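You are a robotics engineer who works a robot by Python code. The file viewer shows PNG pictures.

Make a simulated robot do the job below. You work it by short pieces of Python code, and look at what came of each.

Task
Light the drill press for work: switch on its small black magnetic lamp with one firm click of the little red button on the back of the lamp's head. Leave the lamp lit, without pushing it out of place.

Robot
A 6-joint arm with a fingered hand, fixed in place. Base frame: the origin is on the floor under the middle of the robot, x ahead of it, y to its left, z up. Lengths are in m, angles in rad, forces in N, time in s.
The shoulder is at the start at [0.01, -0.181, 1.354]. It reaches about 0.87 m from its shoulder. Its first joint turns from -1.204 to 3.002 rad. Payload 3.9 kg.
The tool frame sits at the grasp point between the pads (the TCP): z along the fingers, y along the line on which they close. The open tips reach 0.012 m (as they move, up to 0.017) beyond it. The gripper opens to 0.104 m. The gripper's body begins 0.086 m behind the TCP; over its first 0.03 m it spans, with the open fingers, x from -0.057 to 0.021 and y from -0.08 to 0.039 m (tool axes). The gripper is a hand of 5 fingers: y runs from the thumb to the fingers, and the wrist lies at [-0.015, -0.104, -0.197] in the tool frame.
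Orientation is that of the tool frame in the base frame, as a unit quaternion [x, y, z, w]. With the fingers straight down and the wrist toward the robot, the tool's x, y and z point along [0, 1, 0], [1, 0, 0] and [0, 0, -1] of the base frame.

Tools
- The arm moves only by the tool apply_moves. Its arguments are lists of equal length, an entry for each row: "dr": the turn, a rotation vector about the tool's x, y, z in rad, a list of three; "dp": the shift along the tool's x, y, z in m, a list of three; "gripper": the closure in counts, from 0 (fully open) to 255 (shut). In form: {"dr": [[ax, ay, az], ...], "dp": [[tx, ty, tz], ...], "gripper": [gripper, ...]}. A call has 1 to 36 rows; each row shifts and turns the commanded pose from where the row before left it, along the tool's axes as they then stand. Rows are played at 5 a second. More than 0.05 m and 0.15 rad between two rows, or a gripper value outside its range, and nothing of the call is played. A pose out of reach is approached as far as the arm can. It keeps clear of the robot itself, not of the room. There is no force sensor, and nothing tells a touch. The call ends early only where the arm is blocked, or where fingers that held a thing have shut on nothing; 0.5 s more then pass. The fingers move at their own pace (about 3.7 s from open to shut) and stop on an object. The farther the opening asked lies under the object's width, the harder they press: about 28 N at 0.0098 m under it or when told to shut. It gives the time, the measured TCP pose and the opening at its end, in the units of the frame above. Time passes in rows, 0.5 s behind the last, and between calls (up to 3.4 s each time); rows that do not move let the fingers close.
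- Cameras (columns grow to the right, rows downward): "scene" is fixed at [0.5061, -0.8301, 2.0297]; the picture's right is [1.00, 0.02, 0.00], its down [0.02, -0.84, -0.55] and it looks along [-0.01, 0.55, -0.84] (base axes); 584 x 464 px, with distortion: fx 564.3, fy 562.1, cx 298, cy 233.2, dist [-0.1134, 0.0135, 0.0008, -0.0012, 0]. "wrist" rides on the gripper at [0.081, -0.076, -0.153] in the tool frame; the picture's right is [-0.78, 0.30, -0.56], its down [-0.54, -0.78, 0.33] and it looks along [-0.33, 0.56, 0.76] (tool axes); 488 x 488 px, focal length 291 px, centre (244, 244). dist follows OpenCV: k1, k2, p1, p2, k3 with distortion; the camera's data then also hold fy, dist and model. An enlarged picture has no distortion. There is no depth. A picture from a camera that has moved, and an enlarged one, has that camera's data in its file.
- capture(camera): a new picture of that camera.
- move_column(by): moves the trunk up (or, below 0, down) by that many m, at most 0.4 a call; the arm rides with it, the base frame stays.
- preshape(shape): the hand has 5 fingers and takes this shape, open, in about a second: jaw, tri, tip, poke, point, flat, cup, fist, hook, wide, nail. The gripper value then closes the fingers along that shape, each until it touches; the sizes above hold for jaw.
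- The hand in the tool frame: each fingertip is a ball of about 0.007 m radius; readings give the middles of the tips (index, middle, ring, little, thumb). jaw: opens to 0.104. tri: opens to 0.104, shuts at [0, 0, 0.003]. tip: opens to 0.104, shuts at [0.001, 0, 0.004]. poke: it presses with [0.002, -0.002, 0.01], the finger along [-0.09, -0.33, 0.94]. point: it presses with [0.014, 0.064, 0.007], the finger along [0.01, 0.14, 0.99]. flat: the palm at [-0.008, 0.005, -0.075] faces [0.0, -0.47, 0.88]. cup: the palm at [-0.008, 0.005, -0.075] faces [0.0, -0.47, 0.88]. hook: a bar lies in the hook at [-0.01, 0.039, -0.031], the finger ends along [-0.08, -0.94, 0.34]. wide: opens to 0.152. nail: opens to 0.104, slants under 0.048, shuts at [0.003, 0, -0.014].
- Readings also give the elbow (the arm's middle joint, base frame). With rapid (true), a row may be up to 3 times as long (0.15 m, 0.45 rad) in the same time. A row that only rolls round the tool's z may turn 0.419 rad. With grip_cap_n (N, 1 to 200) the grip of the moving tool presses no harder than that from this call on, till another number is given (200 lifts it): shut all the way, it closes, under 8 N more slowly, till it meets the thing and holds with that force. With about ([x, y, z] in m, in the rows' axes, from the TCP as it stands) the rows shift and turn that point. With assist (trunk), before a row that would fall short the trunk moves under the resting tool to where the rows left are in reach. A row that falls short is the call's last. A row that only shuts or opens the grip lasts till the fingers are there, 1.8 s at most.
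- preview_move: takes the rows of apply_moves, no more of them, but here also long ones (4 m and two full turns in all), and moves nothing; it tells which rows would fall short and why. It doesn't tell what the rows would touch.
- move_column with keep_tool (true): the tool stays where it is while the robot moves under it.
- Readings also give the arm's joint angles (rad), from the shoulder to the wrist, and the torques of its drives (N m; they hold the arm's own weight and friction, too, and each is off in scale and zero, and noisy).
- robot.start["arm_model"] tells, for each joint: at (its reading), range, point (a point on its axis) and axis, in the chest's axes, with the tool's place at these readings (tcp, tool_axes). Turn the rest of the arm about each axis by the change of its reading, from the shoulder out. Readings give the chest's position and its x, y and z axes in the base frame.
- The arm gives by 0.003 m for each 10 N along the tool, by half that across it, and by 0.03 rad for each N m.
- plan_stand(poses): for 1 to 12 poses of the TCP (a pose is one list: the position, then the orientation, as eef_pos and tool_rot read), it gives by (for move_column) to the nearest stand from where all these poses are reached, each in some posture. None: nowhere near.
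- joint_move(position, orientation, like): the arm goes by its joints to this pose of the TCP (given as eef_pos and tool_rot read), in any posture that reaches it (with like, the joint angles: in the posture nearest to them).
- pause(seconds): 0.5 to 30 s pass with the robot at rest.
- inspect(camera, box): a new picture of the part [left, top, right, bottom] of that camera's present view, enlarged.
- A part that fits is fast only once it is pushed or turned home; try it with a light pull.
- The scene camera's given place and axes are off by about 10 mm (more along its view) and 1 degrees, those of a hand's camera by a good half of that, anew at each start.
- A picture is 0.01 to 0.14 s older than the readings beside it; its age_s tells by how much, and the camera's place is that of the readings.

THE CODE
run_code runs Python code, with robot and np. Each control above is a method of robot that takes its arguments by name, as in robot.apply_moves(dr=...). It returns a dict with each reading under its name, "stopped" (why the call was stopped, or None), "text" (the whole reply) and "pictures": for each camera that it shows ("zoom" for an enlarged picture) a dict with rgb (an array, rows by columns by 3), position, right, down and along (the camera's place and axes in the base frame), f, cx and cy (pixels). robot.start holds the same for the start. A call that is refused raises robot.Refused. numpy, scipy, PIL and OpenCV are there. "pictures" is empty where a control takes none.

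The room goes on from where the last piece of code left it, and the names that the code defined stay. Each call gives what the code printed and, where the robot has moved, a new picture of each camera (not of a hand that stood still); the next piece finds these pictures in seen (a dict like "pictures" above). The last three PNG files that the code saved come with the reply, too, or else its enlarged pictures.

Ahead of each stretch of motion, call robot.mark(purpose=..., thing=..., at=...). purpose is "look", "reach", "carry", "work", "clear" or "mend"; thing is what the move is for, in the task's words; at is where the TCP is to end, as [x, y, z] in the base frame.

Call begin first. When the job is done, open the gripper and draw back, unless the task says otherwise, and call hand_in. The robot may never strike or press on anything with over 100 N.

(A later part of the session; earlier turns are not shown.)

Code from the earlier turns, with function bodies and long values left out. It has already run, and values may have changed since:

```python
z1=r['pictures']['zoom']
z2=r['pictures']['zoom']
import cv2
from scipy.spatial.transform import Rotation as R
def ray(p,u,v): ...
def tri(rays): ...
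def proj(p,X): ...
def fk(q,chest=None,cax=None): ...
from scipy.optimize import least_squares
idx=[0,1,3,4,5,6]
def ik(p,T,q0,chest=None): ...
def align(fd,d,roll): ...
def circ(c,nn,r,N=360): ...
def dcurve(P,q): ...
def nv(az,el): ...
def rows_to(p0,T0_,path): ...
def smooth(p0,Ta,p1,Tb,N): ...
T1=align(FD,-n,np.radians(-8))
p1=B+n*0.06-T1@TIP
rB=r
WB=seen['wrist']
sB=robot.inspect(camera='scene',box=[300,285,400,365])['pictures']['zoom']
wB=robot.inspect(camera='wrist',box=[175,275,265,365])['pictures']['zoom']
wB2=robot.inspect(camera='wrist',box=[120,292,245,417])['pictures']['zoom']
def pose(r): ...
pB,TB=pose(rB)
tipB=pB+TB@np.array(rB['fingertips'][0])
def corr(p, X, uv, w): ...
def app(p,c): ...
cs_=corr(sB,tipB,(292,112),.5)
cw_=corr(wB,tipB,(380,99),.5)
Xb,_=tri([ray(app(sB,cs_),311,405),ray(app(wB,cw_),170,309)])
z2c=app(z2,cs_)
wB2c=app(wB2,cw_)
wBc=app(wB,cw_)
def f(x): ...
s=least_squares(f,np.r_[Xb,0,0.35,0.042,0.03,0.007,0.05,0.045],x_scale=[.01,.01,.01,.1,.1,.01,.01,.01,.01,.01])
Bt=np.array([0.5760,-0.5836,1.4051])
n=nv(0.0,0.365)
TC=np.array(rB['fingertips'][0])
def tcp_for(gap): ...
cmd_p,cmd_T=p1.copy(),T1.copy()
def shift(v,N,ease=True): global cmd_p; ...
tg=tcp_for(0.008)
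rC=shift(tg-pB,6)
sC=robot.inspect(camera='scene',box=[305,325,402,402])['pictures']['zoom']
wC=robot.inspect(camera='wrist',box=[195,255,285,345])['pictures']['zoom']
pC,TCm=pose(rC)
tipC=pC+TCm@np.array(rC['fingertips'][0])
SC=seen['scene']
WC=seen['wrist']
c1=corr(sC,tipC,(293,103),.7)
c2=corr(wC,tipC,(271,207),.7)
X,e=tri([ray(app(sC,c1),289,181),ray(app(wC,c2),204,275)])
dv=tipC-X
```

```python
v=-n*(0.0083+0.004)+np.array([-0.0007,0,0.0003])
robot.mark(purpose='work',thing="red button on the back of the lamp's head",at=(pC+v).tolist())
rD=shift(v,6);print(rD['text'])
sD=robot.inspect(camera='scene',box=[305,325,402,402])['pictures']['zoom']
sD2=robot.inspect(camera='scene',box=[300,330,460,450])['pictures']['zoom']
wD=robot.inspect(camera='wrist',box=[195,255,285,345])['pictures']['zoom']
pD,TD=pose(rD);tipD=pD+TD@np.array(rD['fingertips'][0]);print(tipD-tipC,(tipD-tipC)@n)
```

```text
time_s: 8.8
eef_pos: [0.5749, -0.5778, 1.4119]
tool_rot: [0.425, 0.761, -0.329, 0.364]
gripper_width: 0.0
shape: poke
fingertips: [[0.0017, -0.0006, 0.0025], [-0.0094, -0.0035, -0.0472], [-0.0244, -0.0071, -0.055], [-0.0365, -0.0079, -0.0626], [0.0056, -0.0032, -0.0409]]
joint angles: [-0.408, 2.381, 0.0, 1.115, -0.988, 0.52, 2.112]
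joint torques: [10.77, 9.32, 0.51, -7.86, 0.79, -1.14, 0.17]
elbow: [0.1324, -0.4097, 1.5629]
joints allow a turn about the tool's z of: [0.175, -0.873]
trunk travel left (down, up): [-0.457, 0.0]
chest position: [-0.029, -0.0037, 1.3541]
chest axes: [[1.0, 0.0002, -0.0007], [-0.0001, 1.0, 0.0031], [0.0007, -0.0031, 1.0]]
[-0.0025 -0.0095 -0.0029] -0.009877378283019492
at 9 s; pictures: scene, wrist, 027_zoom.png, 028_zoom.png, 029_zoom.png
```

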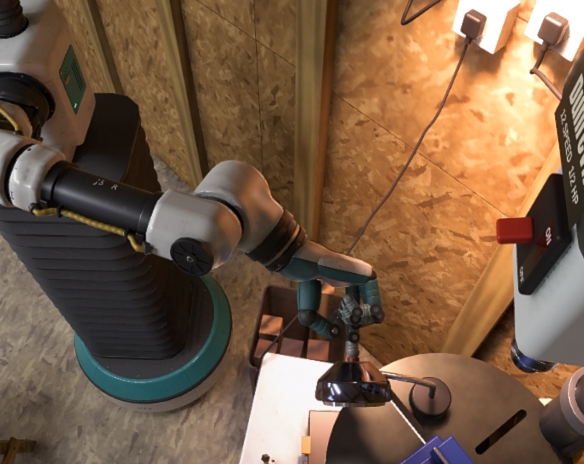

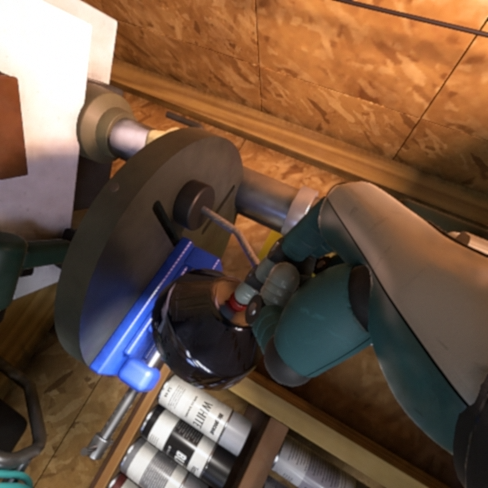

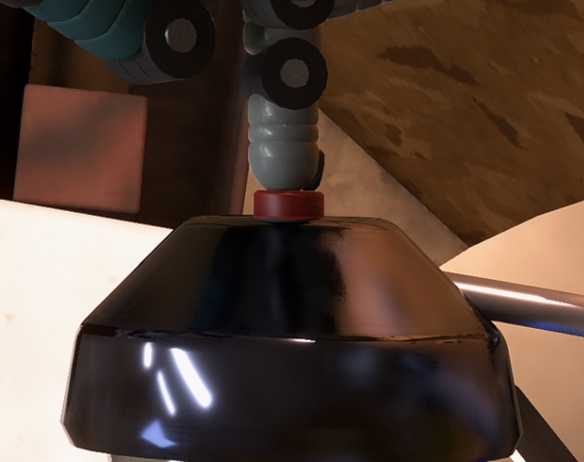

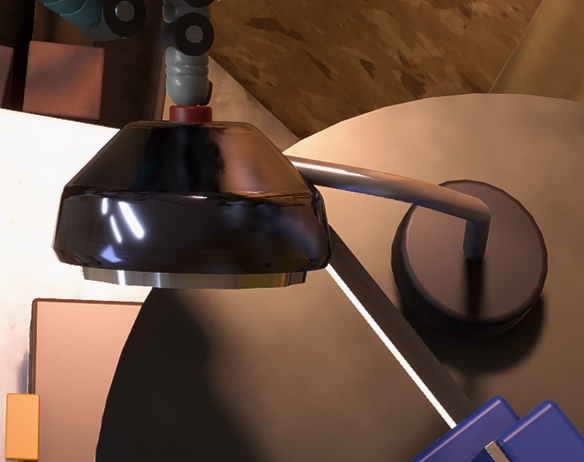

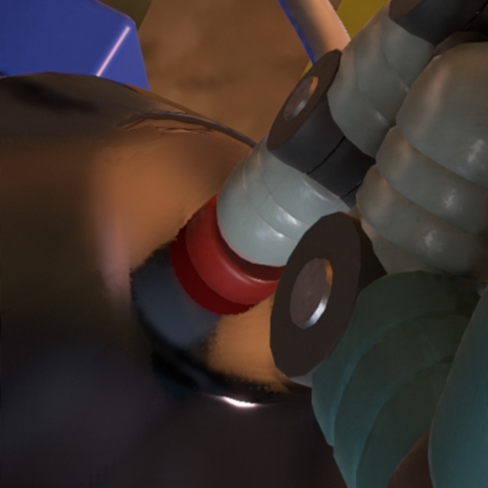

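```python
from PIL import Image
SD=seen['scene'];WD=seen['wrist']
Image.fromarray(np.hstack([WC['rgb'],WD['rgb']])).save('cmp_w.png')
a=cv2.resize(SC['rgb'][330:,280:],None,fx=2,fy=2);b=cv2.resize(SD['rgb'][330:,280:],None,fx=2,fy=2)
df=np.clip(128+3*(b.astype(int)-a.astype(int)),0,255).astype(np.uint8)
Image.fromarray(np.vstack([a,b,df])).save('cmp_s.png')
q=np.array(rD['joint angles']);J=[]
for i in idx:
    q2=q.copy();q2[i]+=1e-4;J.append((fk(q2)[0]-fk(q)[0])/1e-4)
J=np.array(J);dt=(np.array(rD['joint torques'])-np.array(rC['joint torques']))[idx]
g=J@(-n);print(g,dt,g@dt/(g@g),np.linalg.lstsq(J,dt,rcond=None)[0])
for s_ in (sC,sD):
    im=s_['rgb'].astype(int);m=(im[...,0]>1.8*im[...,1])&(im[...,0]>60)
    print([ (np.where(m[170:225,c])[0][[0,-1]]+170).tolist() for c in (260,265,315,319)])
```

```text
[-0.2013 -0.3882 -0.1689 -0.1254  0.0615 -0.0153] [-1.08 -0.49 -0.87 -0.22  0.08 -0.14] 2.460343674493514 [ 3.3234 -3.1617 -1.1426]
[[180, 218], [180, 218], [181, 218], [181, 218]]
[[190, 217], [191, 217], [192, 196], [192, 218]]
at 9 s; pictures: cmp_w.png, cmp_s.png
```

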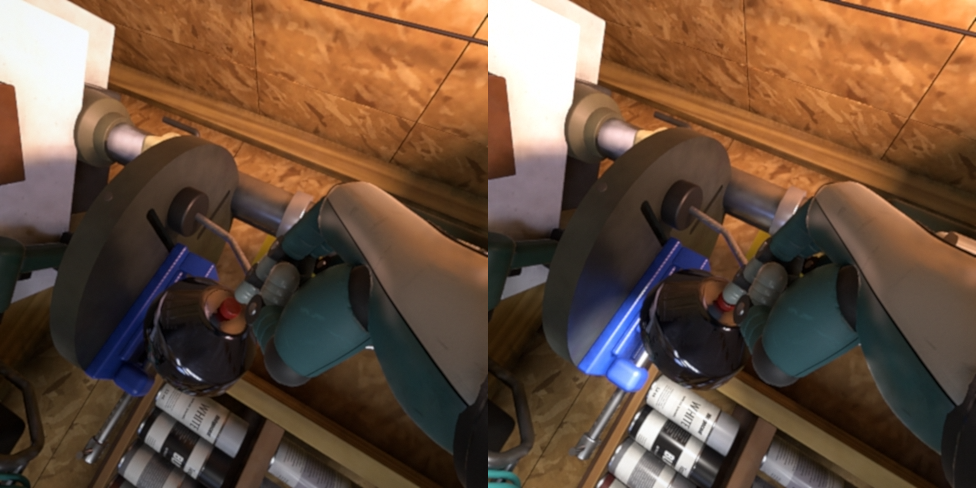

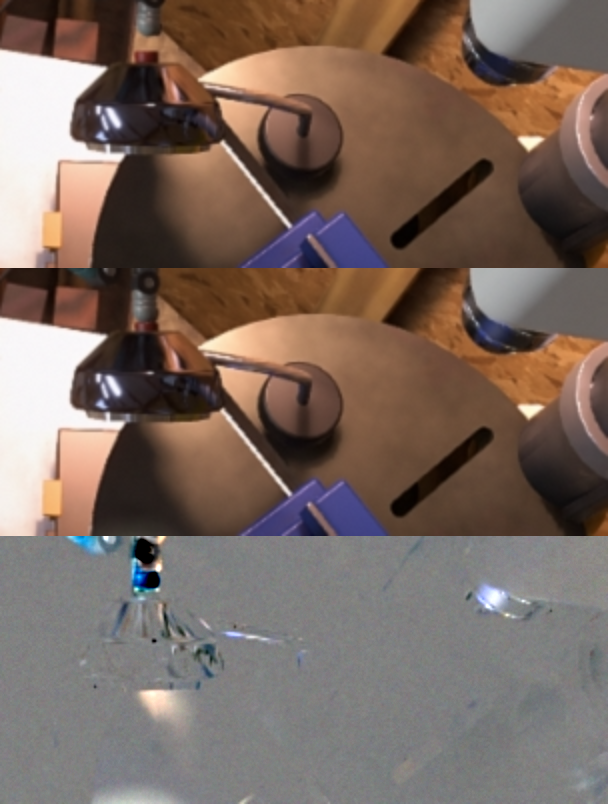

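```python
v=n*0.105
pv=robot.preview_move(dr=[[0,0,0]],dp=[(cmd_T.T@v).tolist()],gripper=[0]);print(pv['text'])
if 'every row is in reach' in pv['text']:
    robot.mark(purpose='clear',thing="red button on the back of the lamp's head",at=(cmd_p+v).tolist())
    rE=shift(v,8);print(rE['text'])
    sE=robot.inspect(camera='scene',box=[300,330,460,450])['pictures']['zoom']
    WE=robot.capture(camera='wrist')['pictures']['wrist']
    Image.fromarray(np.hstack([WB['rgb'],WE['rgb']])).save('cmp_w.png')
    Image.fromarray(np.hstack([z1['rgb'],sE['rgb']])).save('cmp_s.png')
```

```text
would fall short: row 1 (row 1: joint 2 at its end (1 is at the shoulder); short by 0.005 m and 0.0 rad; another posture of the arm reaches the last pose; with assist the robot looks for a place from which the rows are in reach)
fingertips at the last pose, as now bent (base frame): [[0.576, -0.483, 1.445], [0.563, -0.448, 1.48], [0.563, -0.449, 1.498], [0.565, -0.449, 1.512], [0.559, -0.447, 1.464]]
at 9 s; pictures: scene, wrist
```

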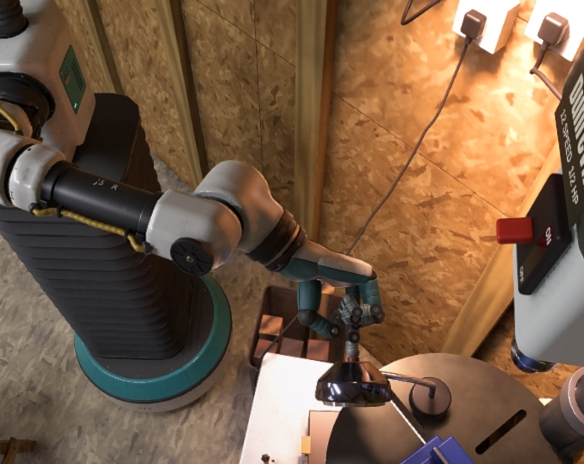

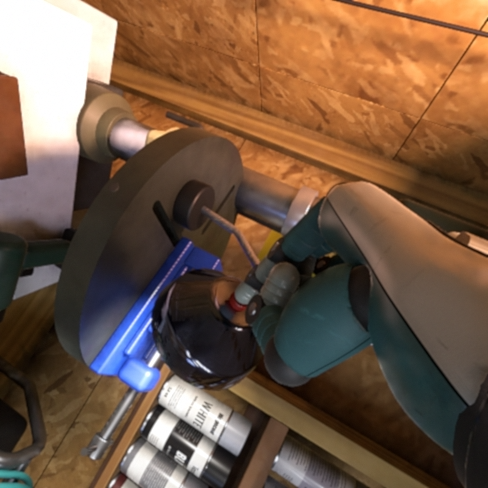

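```python
N=9;path=[]
for i in range(1,N+1):
    s=i/N;s=s*s*(3-2*s)
    path.append((cmd_p+n*0.11*s+np.array([-0.045,0,0])*s*s,cmd_T))
dr,dp=rows_to(cmd_p,cmd_T,path)
pv=robot.preview_move(dr=dr,dp=dp,gripper=[0]*N);print(pv['text'])
if 'every row is in reach' in pv['text']:
    robot.mark(purpose='clear',thing="red button on the back of the lamp's head",at=path[-1][0].tolist())
    rE=robot.apply_moves(dr=dr,dp=dp,gripper=[0]*N);print(rE['text']);cmd_p=path[-1][0]
    sE=robot.inspect(camera='scene',box=[300,330,460,450])['pictures']['zoom']
    WE=robot.capture(camera='wrist')['pictures']['wrist']
    Image.fromarray(np.hstack([WB['rgb'],WE['rgb']])).save('cmp_w.png')
    Image.fromarray(np.hstack([z1['rgb'],sE['rgb']])).save('cmp_s.png')
```

```text
every row is in reach
fingertips at the last pose, as now bent (base frame): [[0.53, -0.478, 1.446], [0.518, -0.443, 1.482], [0.518, -0.445, 1.5], [0.52, -0.444, 1.514], [0.514, -0.442, 1.466]]
time_s: 11.1
eef_pos: [0.53, -0.476, 1.4503]
tool_rot: [0.424, 0.76, -0.331, 0.365]
gripper_width: 0.0
shape: poke
fingertips: [[0.0025, 0.0012, 0.0026], [-0.0094, -0.0035, -0.0472], [-0.0244, -0.0071, -0.055], [-0.0365, -0.0079, -0.0626], [0.0056, -0.0032, -0.0409]]
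joint angles: [-0.166, 2.525, 0.0, 1.442, -1.223, 0.627, 2.498]
joint torques: [9.92, 8.62, 0.57, -7.22, 0.78, -0.85, 0.25]
elbow: [0.0848, -0.372, 1.6166]
joints allow a turn about the tool's z of: [0.175, -0.524]
trunk travel left (down, up): [-0.457, 0.0]
chest position: [-0.0293, -0.0041, 1.3541]
chest axes: [[1.0, 0.0, -0.0005], [0.0, 1.0, 0.0035], [0.0005, -0.0035, 1.0]]
at 11 s; pictures: scene, wrist, cmp_w.png, cmp_s.png
```

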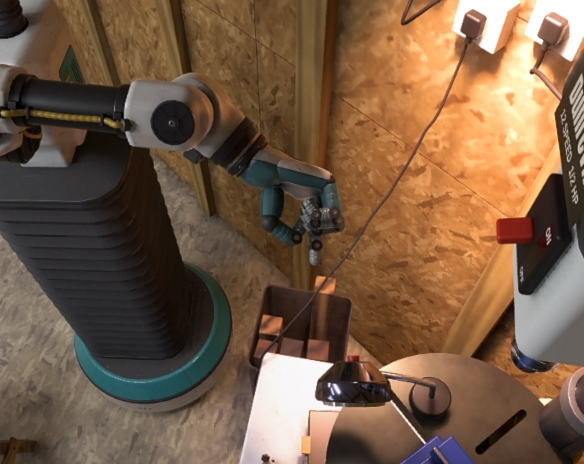

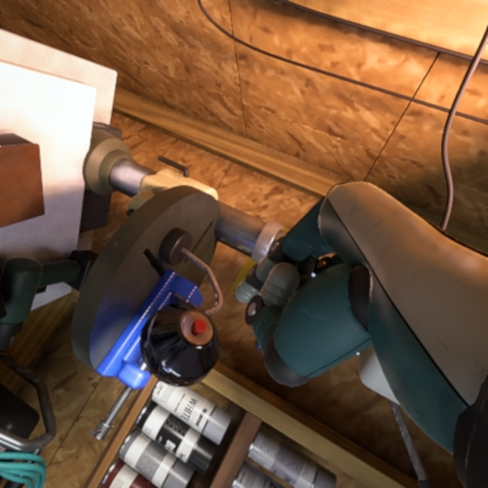

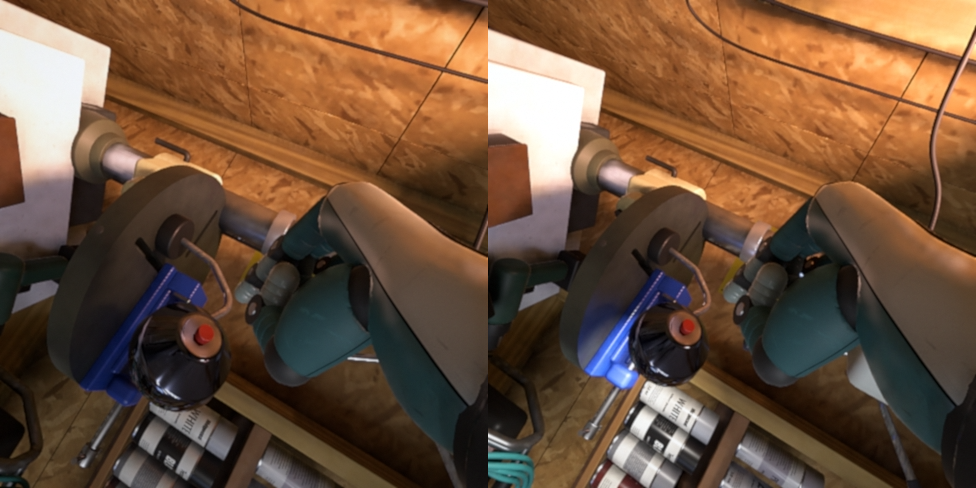

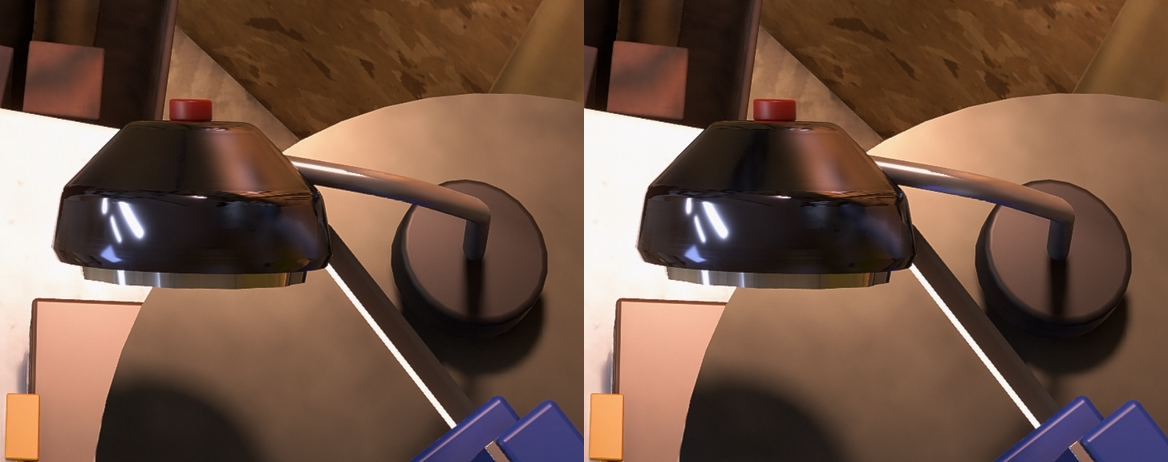

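```python
robot.mark(purpose='clear',thing="magnetic lamp",at=cmd_p.tolist())
r=robot.preshape(shape='jaw');print(r['text'])
```

```text
time_s: 12.0
eef_pos: [0.5303, -0.4761, 1.4501]
tool_rot: [0.424, 0.76, -0.33, 0.365]
gripper_width: 0.0953
shape: jaw
fingertips: [[0.0048, 0.0527, 0.0055], [-0.0117, 0.0518, 0.0035], [-0.0268, 0.0499, 0.0019], [-0.0442, 0.0466, -0.0146], [0.0001, -0.0563, 0.0024]]
joint angles: [-0.166, 2.525, 0.0, 1.44, -1.222, 0.627, 2.496]
joint torques: [10.28, 8.84, 0.54, -6.75, 0.68, -1.07, 0.29]
elbow: [0.0848, -0.372, 1.6166]
trunk travel left (down, up): [-0.457, 0.0]
chest position: [-0.0292, -0.0041, 1.3541]
chest axes: [[1.0, 0.0, -0.0006], [0.0, 1.0, 0.0035], [0.0006, -0.0035, 1.0]]
at 12 s; pictures: scene, wrist
```

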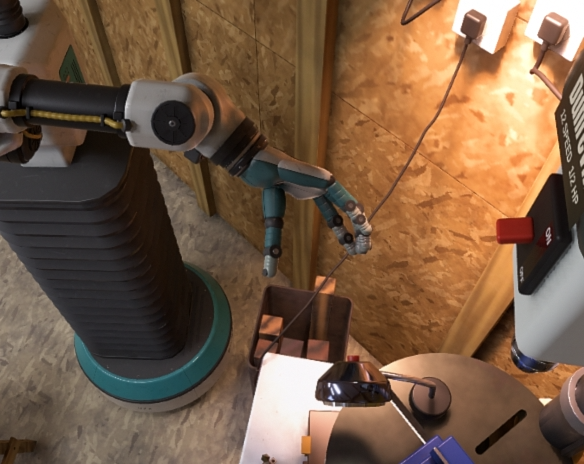

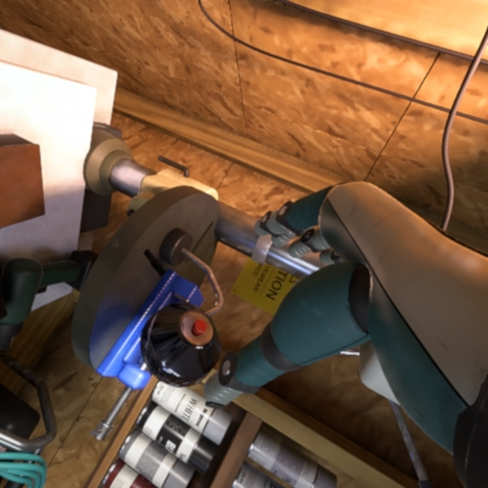

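Request:
hand_in()

```text
Handed in.
```

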